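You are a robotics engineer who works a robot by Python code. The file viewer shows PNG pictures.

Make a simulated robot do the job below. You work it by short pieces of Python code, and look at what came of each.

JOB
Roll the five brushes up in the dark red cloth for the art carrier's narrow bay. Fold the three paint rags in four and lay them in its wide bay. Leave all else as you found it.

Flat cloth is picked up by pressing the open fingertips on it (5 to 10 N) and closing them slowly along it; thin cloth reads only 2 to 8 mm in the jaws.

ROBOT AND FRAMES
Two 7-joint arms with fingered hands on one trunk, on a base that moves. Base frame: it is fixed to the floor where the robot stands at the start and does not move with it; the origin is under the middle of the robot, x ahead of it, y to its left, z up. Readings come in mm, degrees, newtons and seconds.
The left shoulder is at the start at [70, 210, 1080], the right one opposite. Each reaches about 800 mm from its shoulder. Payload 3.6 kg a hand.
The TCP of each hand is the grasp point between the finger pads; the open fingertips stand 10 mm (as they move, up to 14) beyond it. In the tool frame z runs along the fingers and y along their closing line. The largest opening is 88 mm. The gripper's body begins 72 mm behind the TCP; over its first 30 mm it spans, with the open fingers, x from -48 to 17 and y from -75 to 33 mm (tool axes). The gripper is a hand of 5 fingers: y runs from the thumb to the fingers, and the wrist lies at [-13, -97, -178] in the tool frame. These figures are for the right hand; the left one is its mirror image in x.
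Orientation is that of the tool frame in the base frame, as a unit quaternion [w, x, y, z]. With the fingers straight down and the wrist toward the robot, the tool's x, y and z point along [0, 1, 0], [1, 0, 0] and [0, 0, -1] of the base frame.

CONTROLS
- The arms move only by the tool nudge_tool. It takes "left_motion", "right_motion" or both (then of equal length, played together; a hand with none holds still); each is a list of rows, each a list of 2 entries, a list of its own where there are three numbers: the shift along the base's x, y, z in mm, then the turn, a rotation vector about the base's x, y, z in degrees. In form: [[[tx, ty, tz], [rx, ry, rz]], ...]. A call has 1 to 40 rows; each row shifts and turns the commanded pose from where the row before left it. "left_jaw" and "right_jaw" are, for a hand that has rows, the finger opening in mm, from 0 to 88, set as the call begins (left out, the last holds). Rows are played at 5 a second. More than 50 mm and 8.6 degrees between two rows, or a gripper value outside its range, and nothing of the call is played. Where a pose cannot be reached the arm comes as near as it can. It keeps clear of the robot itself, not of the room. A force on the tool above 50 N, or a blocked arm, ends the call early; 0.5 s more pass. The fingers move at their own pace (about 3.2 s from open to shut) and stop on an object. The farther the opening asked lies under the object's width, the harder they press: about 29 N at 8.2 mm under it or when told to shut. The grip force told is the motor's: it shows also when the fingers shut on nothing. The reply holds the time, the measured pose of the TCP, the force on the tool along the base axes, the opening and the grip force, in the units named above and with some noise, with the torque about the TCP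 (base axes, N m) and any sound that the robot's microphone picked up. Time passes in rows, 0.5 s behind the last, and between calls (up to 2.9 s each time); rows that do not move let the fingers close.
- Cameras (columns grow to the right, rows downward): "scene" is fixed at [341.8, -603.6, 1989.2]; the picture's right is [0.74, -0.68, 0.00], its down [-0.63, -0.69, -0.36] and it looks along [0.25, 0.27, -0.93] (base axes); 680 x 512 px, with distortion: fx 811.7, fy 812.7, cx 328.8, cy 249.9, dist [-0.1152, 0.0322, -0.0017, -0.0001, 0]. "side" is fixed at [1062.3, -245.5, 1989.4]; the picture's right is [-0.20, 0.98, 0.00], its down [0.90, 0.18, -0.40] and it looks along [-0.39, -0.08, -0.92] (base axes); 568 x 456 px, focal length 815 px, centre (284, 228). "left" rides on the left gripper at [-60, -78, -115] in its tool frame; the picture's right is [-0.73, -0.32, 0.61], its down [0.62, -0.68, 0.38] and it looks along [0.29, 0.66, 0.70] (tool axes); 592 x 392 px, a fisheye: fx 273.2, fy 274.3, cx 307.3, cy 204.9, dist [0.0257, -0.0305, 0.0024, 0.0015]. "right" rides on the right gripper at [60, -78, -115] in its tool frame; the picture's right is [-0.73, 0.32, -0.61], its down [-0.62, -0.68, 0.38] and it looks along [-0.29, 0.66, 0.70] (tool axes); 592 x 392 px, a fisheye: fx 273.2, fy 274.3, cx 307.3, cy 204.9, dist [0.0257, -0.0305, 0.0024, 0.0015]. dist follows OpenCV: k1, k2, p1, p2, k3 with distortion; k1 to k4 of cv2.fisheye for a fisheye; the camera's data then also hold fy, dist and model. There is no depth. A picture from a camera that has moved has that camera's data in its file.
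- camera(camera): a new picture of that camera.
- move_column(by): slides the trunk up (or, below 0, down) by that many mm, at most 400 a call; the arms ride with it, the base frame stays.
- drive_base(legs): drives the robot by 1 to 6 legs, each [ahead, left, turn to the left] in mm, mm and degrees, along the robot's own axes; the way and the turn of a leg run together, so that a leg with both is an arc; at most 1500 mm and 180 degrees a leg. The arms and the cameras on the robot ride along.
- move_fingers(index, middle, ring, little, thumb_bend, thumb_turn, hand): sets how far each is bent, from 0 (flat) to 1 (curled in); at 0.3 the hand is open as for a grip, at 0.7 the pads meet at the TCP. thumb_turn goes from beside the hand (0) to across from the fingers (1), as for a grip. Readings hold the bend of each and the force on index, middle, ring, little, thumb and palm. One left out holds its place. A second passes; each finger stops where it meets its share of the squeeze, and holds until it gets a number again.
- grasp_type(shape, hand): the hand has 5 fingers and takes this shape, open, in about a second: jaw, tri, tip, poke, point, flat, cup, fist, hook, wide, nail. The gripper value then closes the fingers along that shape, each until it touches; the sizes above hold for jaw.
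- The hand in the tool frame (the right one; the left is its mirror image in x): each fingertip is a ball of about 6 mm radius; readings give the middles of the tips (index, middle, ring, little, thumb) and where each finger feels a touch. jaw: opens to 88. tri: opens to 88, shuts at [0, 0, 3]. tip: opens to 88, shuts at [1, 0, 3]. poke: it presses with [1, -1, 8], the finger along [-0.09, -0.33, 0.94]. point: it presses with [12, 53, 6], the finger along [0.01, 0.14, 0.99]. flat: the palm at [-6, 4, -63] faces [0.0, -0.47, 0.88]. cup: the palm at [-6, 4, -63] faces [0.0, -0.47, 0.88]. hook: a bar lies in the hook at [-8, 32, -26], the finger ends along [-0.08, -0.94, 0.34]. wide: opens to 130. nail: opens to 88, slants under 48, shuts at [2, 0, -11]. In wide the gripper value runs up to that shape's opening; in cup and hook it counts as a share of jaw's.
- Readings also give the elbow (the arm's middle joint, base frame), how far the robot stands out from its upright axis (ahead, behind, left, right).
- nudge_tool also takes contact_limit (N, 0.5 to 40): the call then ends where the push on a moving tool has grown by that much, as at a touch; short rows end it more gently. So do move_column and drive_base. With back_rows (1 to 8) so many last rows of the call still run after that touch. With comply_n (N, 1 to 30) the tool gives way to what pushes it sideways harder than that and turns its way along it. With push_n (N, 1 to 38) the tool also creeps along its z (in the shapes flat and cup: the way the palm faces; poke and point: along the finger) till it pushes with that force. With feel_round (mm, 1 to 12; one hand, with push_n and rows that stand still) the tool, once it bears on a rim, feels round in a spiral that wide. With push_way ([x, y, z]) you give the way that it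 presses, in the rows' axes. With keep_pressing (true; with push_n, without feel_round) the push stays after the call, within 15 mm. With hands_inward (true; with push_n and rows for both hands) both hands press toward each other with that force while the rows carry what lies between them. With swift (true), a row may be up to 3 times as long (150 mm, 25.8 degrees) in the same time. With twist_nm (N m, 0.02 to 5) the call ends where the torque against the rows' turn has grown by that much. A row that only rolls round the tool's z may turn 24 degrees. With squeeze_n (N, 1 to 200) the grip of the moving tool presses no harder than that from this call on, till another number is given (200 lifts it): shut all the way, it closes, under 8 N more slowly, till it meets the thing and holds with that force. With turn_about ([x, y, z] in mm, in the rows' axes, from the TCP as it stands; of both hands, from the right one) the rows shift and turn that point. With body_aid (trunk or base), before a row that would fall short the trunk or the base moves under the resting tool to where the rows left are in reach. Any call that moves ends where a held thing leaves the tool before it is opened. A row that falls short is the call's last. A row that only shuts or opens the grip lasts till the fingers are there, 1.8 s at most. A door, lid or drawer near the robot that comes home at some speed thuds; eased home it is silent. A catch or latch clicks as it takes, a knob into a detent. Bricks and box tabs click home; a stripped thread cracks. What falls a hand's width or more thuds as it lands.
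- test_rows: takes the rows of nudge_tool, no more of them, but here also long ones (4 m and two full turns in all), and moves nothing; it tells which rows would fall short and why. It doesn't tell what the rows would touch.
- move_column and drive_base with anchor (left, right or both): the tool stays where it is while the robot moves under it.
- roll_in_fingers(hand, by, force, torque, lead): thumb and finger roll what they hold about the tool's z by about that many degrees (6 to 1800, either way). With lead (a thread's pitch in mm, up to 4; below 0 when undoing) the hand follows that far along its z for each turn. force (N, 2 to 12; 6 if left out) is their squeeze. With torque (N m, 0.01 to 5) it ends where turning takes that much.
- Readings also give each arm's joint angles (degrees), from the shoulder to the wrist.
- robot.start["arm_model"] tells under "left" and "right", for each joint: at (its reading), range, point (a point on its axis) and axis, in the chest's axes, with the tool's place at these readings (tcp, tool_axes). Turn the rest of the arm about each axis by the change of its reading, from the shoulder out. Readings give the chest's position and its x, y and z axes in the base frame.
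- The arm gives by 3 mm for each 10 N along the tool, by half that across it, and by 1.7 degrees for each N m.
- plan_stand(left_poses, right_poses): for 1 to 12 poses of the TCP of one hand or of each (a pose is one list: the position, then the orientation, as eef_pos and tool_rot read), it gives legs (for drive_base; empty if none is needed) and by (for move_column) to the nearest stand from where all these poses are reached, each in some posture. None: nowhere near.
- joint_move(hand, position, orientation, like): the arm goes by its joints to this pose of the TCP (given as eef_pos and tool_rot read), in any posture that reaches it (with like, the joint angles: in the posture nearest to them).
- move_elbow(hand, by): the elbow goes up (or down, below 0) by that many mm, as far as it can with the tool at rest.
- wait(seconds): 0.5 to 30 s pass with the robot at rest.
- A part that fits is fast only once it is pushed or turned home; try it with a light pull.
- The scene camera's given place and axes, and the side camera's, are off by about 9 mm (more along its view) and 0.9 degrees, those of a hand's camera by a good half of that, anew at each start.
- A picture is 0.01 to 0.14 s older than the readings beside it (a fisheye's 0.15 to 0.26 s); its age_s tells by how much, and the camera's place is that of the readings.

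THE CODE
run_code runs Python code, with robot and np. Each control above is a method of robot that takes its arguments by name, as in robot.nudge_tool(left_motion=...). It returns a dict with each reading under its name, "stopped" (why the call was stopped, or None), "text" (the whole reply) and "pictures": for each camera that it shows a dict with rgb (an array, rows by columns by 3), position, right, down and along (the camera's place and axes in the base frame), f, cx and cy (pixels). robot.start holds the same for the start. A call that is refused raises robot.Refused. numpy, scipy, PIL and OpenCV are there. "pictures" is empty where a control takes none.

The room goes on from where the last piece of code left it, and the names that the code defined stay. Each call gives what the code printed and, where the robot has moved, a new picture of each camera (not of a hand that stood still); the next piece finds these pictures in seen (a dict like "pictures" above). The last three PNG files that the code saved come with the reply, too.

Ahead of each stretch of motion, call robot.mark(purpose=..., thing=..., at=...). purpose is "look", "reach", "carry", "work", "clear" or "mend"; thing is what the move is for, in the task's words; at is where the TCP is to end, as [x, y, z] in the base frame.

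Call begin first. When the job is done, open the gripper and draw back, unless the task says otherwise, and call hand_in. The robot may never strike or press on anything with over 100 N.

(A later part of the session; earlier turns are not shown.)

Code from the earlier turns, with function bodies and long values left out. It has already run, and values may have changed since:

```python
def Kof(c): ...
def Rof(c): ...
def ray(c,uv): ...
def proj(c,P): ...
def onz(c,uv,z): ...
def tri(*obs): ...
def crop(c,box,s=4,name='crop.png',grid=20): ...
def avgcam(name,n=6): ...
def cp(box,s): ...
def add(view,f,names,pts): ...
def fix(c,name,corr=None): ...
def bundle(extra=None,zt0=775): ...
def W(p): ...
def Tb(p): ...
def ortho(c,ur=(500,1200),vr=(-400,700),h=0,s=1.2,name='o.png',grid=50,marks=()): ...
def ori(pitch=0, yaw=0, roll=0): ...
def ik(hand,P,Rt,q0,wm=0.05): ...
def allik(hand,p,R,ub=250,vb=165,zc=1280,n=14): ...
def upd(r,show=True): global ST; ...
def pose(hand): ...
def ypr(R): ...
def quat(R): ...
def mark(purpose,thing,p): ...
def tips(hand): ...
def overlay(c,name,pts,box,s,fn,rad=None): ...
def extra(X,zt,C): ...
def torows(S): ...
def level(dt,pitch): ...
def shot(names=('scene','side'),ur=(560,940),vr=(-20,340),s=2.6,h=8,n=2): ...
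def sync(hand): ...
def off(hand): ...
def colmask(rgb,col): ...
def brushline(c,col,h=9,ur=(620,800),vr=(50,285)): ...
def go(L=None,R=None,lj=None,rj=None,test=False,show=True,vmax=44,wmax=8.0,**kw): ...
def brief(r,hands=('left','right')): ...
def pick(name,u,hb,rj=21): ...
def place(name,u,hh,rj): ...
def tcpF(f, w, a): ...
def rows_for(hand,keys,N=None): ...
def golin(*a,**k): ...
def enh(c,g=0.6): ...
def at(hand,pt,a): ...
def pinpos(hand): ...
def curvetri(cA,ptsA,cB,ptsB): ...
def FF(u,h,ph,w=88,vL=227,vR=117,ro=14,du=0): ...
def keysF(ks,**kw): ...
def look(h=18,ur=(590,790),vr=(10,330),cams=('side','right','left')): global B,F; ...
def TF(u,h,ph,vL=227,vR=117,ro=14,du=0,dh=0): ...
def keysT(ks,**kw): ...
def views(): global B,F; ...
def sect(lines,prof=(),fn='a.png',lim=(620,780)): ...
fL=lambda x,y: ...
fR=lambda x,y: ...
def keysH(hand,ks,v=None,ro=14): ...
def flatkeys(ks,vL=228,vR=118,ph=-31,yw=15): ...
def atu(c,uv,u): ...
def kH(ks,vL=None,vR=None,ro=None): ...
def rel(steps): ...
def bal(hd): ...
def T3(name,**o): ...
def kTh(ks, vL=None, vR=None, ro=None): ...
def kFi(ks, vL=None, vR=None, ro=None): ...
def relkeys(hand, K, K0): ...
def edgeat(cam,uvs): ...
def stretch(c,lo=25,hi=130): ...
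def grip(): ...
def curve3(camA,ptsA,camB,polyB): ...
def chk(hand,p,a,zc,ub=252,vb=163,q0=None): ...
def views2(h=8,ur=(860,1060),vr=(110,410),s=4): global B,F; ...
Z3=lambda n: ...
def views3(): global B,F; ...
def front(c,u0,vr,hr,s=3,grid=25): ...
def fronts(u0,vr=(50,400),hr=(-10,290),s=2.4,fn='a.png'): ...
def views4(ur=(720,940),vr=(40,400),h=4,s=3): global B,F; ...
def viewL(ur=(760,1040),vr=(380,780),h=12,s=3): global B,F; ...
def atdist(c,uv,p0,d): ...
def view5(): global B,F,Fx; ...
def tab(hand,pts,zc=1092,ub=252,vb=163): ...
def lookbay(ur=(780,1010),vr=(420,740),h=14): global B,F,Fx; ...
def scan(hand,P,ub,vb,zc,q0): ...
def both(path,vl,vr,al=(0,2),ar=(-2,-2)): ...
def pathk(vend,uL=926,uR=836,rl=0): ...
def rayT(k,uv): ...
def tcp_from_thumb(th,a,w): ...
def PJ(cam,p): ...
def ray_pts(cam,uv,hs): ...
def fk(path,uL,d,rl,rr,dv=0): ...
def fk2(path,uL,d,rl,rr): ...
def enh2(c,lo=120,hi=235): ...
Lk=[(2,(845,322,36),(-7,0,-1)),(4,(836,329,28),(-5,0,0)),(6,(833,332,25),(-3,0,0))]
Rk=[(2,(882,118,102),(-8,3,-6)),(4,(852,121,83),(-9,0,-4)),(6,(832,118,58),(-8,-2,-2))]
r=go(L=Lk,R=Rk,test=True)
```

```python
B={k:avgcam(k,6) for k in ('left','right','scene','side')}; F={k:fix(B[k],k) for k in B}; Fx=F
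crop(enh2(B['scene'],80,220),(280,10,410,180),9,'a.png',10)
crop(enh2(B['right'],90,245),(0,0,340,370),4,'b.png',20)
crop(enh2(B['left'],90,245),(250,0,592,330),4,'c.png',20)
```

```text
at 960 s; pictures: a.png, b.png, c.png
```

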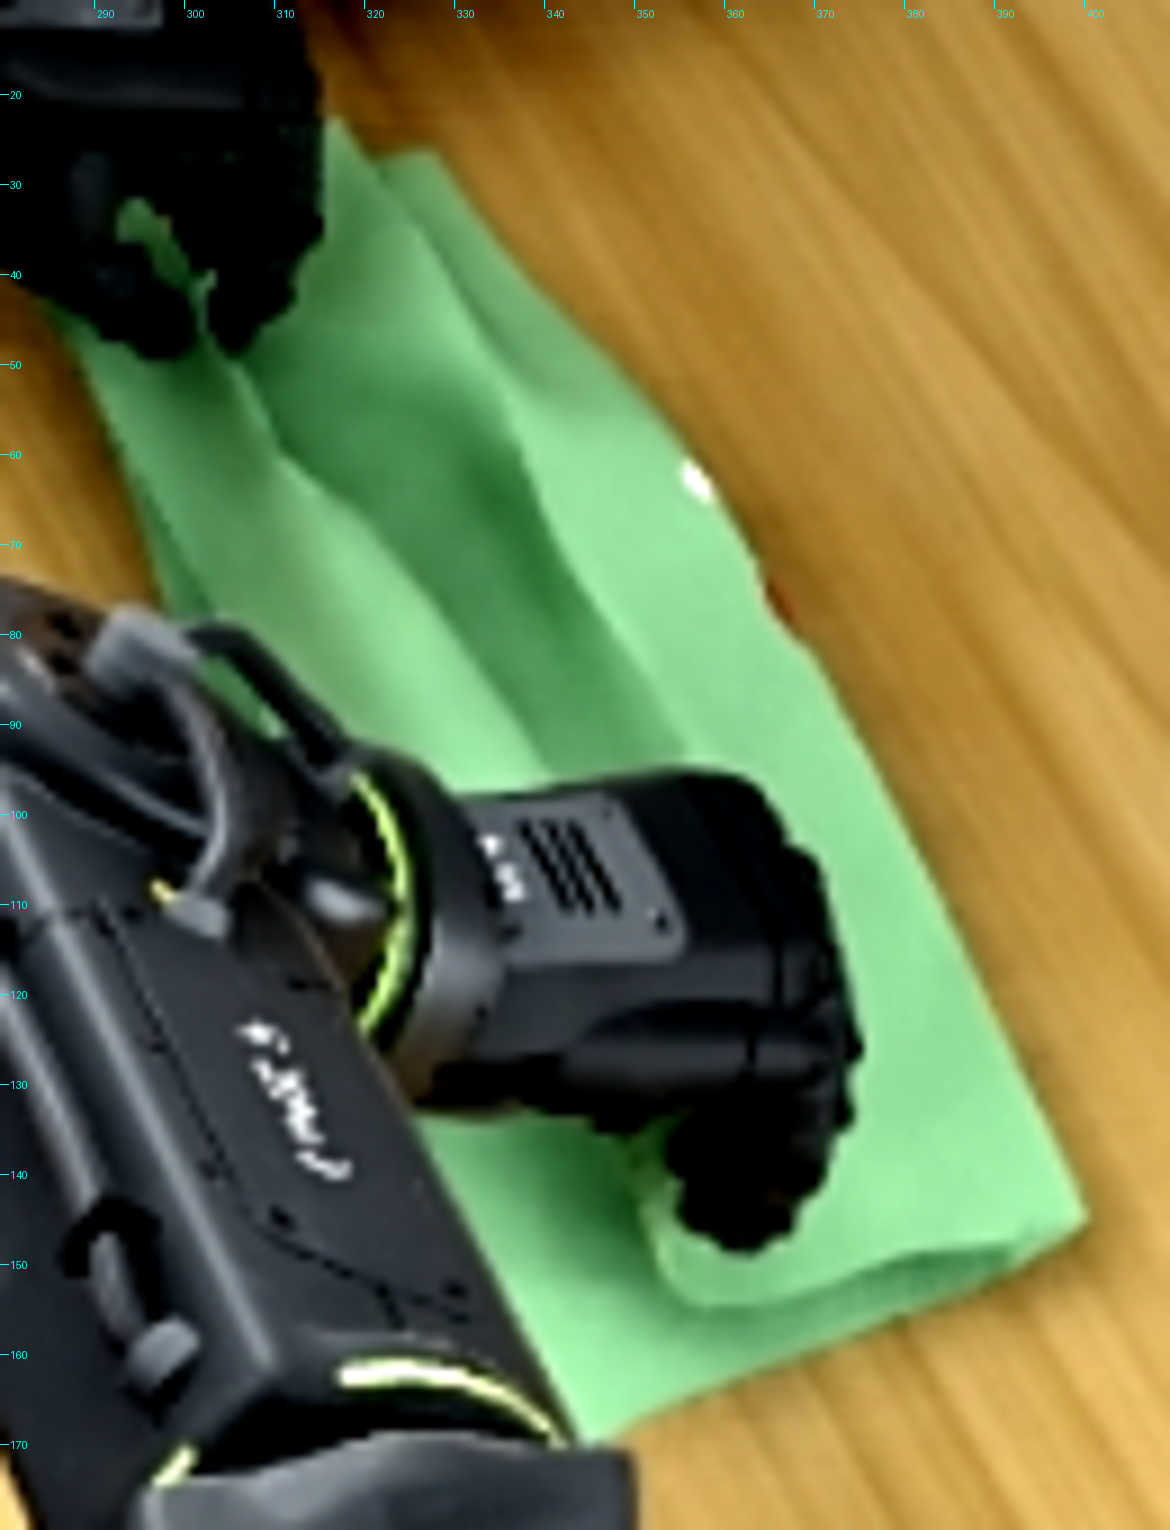

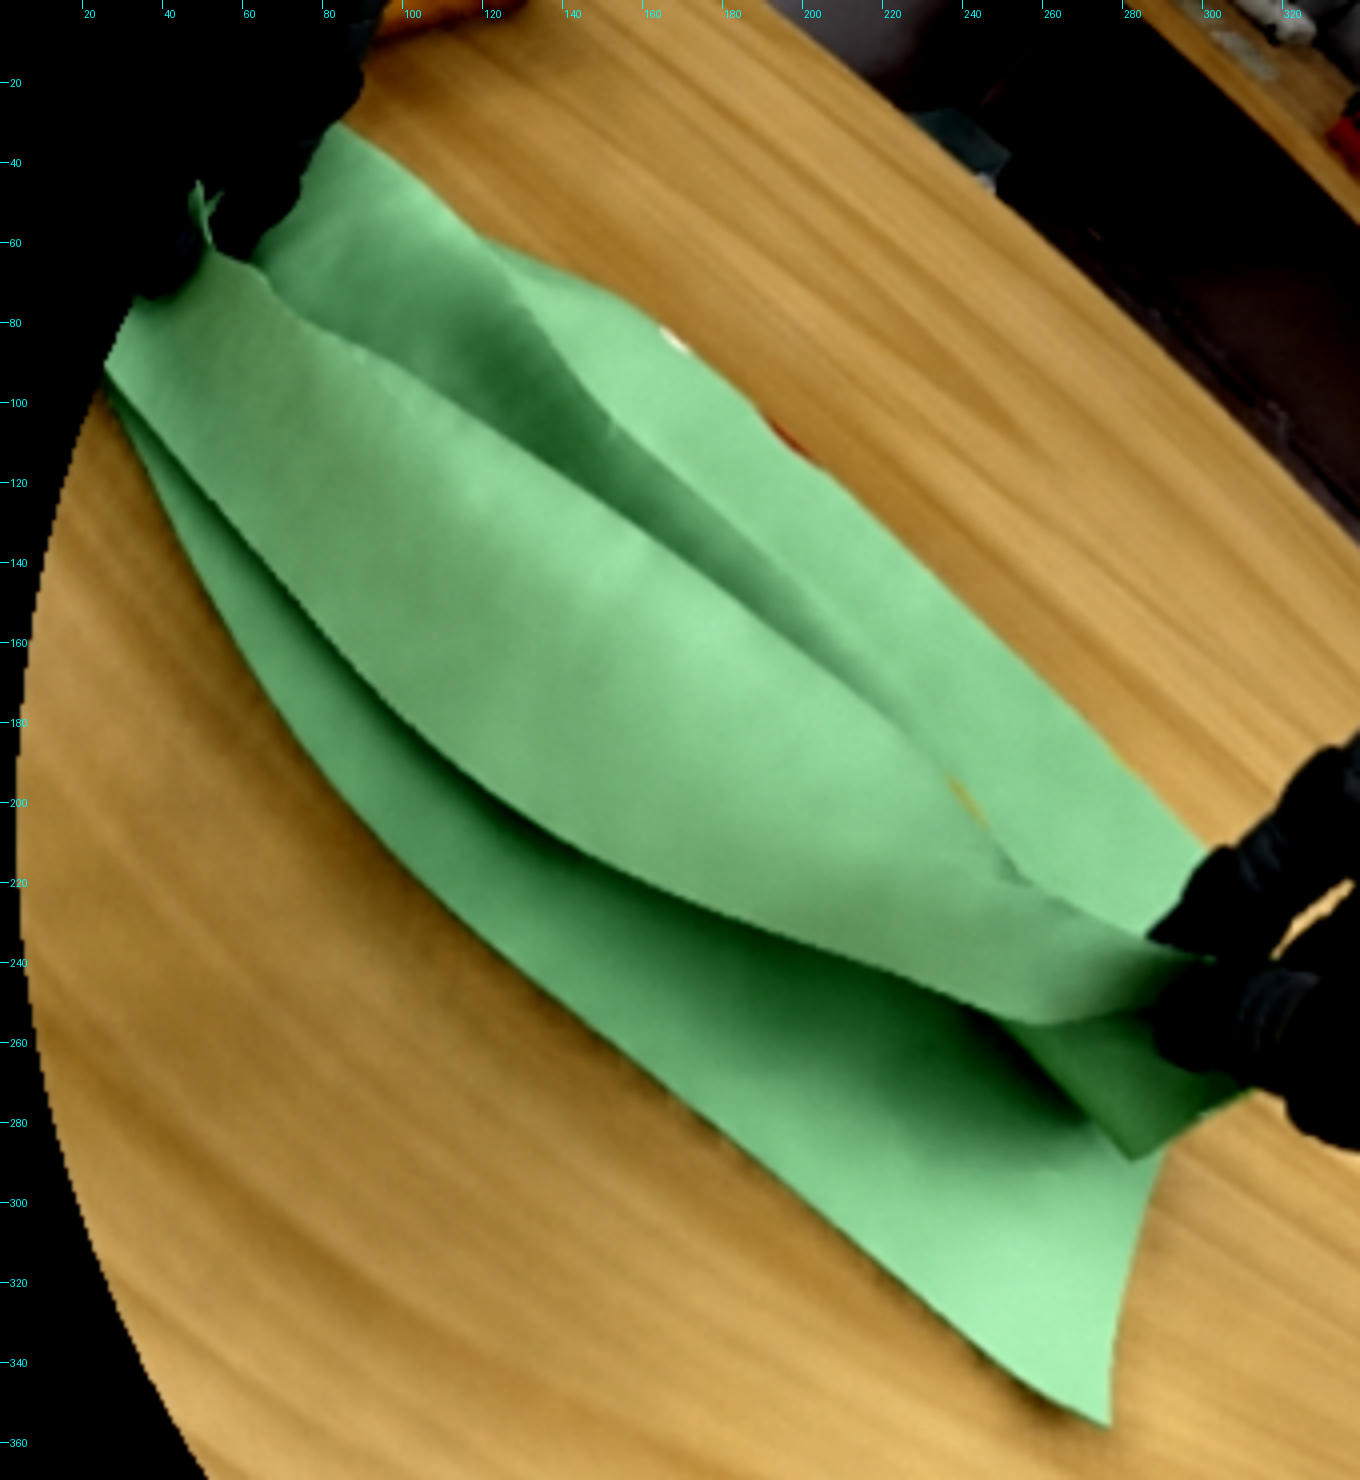

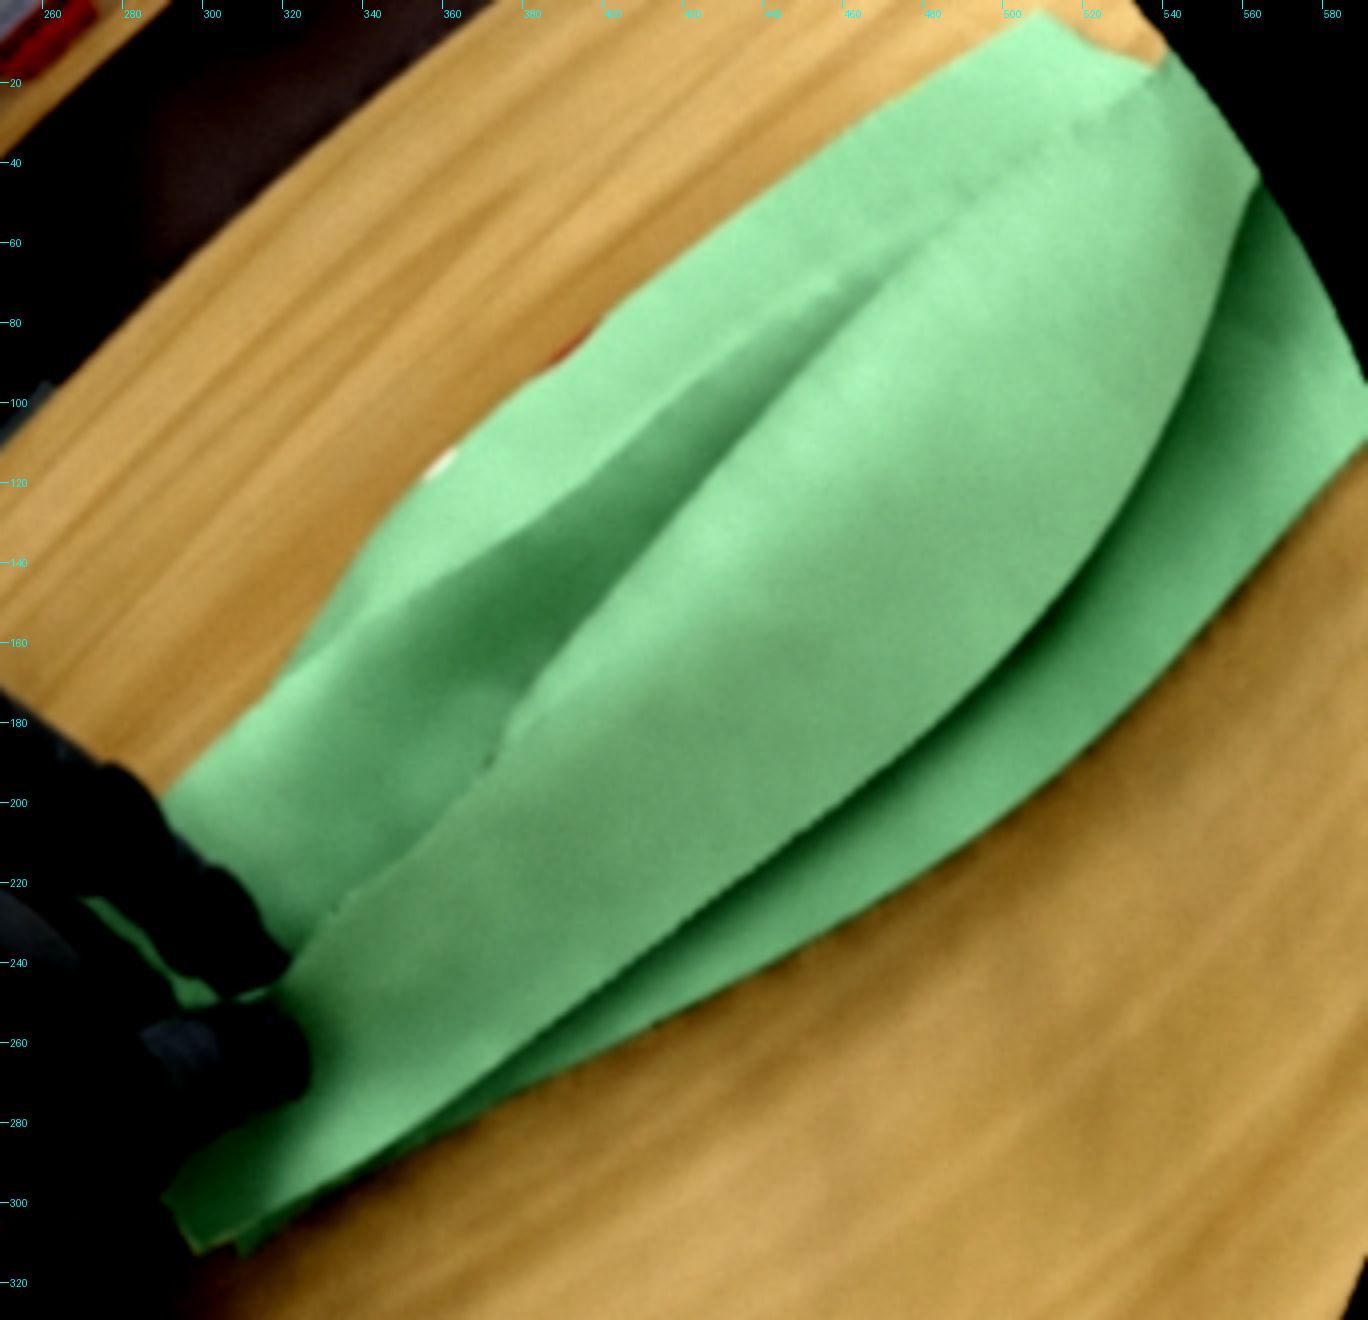

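```python
Lk=[(3,(831,330,23),(-4,0,0)),(6,(833,329,16.5),(-4,0,0))]
Rk=[(3,(797,116,52),(-18,-2,-1)),(6,(810,111,30),(-24,-2,0))]
r=go(L=Lk,R=Rk,test=True)
if 'every row' in r['text']:
    mark('work','green paint rag',(810,111,30))
    go(L=Lk,R=Rk,lj=0,rj=0)
    views4((740,990),(30,390),6,3)
```

```text
6 every row is in reach
left fingertips at the last pose, as now bent (base frame): [[900.0, 60.0, 810.0], [902.0, 77.0, 811.0], [900.0, 89.0, 813.0], [905.0, 101.0, 823.0], [890.0, 67.0, 812.0]]
right fingertips at the last pose, as now bent (base frame): [[814.0, -132.0, 824.0], [804.0, -146.0, 824.0], [797.0, -157.0, 825.0], [790.0, -167.0, 834.0], [804.0, -135.0, 823.0]]
t 961.4 stopped None
 L p [832.5 329.4  19. ] pyr [-3.8 -0.   0.2] F [ 0.6 -1.3  6.1] w 0.0 g 29.0 ff [0.1, 0.0, 0.0, 0.0, 0.1, 0.0] q [70, 42, -102, 105, 24, -61, 87] touch None
 R p [809.3 110.6  29.2] pyr [-23.7  -2.    0.2] F [-0.1 -0.6  0.4] w 0.0 g 28.4 ff [0.0, 0.1, 0.1, 0.1, 0.0, 0.1] q [80, 26, -126, 111, 2, -81, 123] touch None
at 962 s; pictures: scene, right, left, side, c.png, b.png, a.png
```

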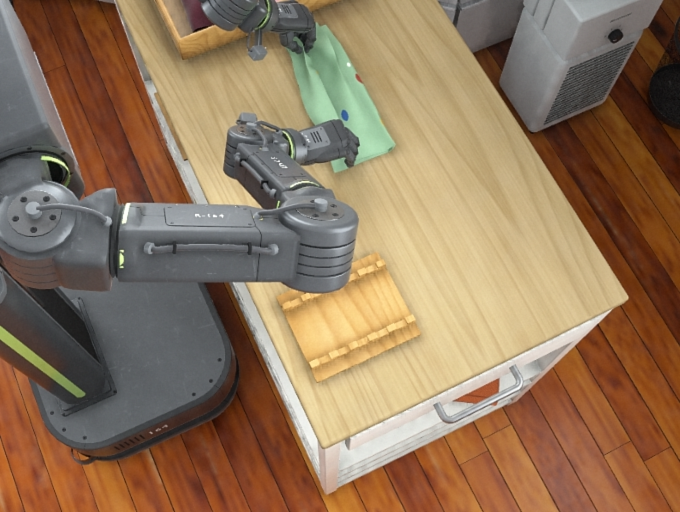

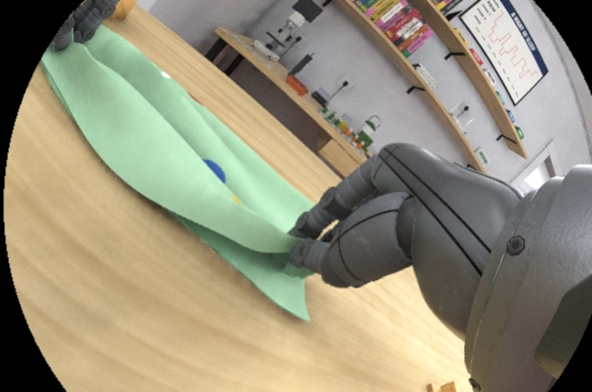

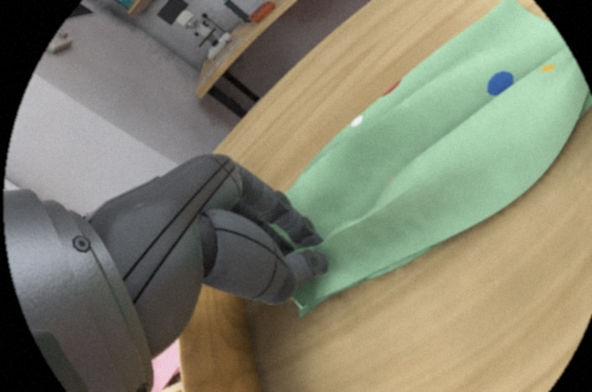

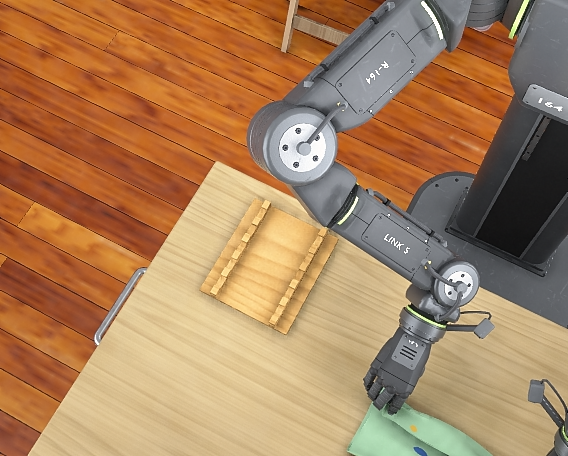

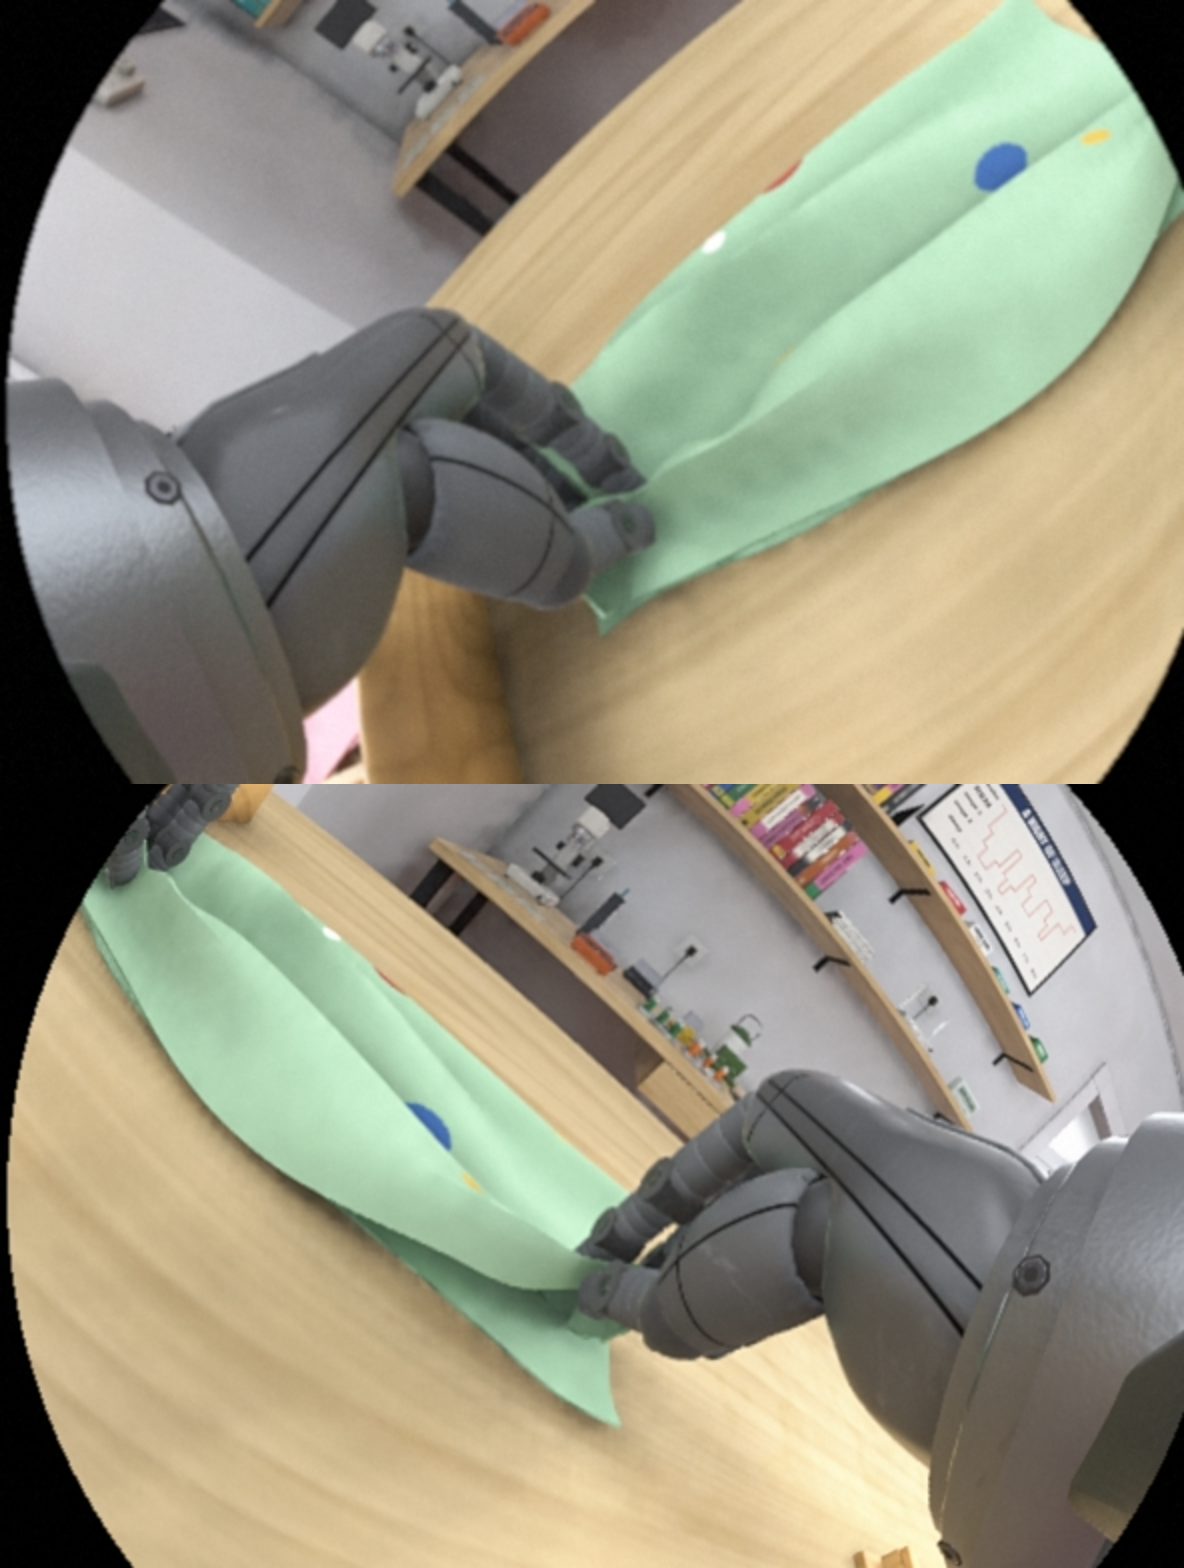

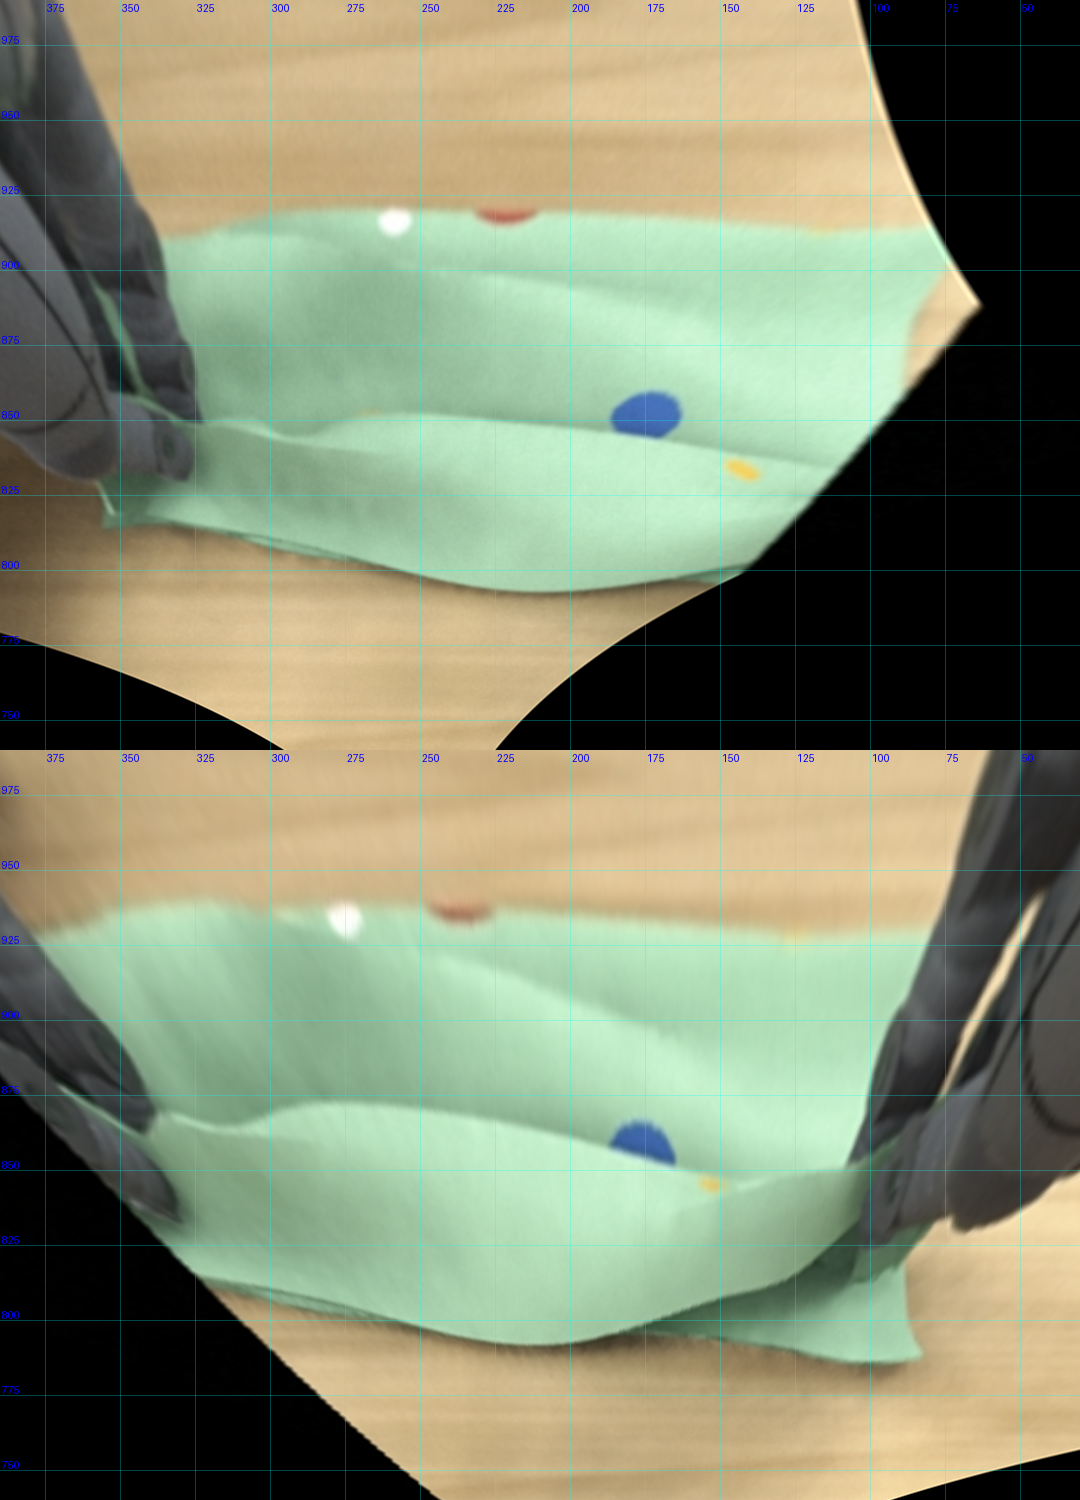

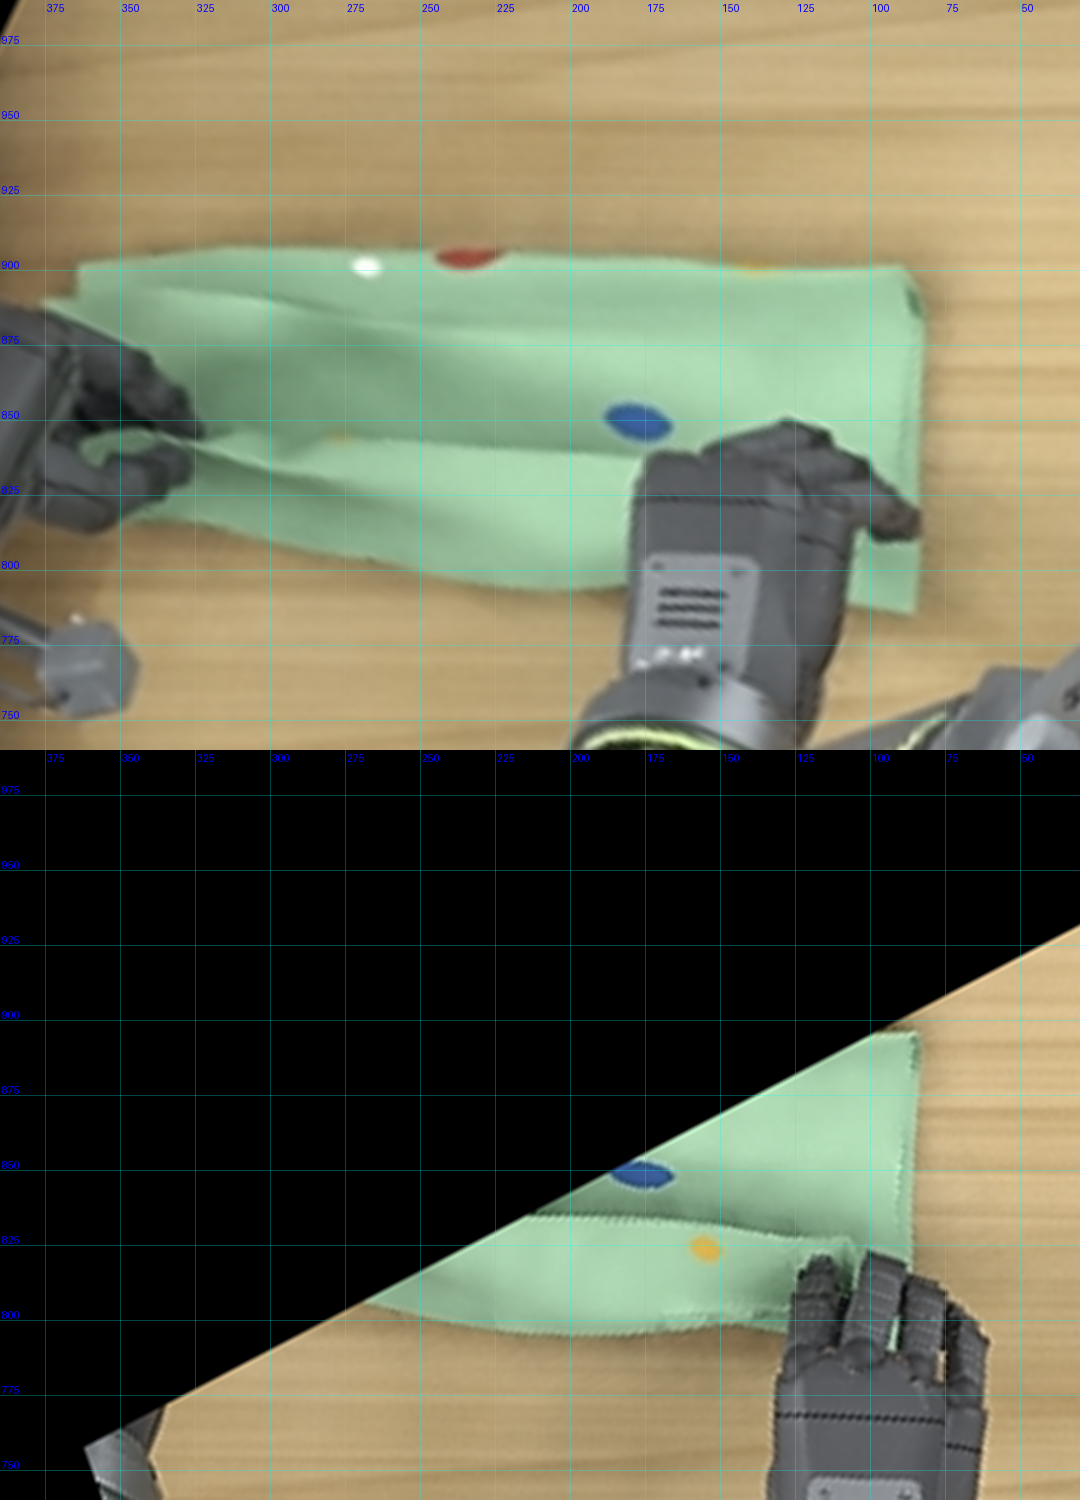

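```python
Lk=[(3,(850,324,55),(-4,-2,0)),(6,(884,304,86),(-2,-8,-2)),(9,(900,282,92),(0,-12,-2))]
Rk=[(3,(825,112,88),(-16,-2,-2)),(6,(872,96,130),(-6,-8,-5)),(9,(915,70,124),(4,-14,-5))]
r=go(L=Lk,R=Rk,test=True)
if 'every row' in r['text']:
    mark('mend','green paint rag',(915,70,124))
    go(L=Lk,R=Rk,lj=0,rj=0)
    views4((740,990),(-10,350),6,3)
```

```text
9 every row is in reach
left fingertips at the last pose, as now bent (base frame): [[948.0, -6.0, 885.0], [953.0, 11.0, 885.0], [954.0, 23.0, 888.0], [963.0, 33.0, 897.0], [940.0, 2.0, 888.0]]
right fingertips at the last pose, as now bent (base frame): [[901.0, -204.0, 914.0], [890.0, -216.0, 918.0], [881.0, -225.0, 921.0], [877.0, -235.0, 932.0], [892.0, -205.0, 918.0]]
t 963.9 stopped None
 L p [899.8 282.8  92.8] pyr [  0.  -12.   -1.8] F [ 0.9 -0.7 -0.3] w 0.0 g 28.8 ff [0.0, 0.1, 0.0, 0.0, 0.0, 0.0] q [81, 34, -99, 91, 50, -52, 62] touch None
 R p [914.7  69.3 123.3] pyr [  4.3 -14.1  -5.1] F [ 0.7 -0.5 -0.4] w 0.0 g 29.3 ff [0.1, 0.0, 0.0, 0.1, 0.1, 0.0] q [95, 24, -112, 84, 61, -68, 83] touch None
at 964 s; pictures: scene, right, left, side, c.png, b.png, a.png
```

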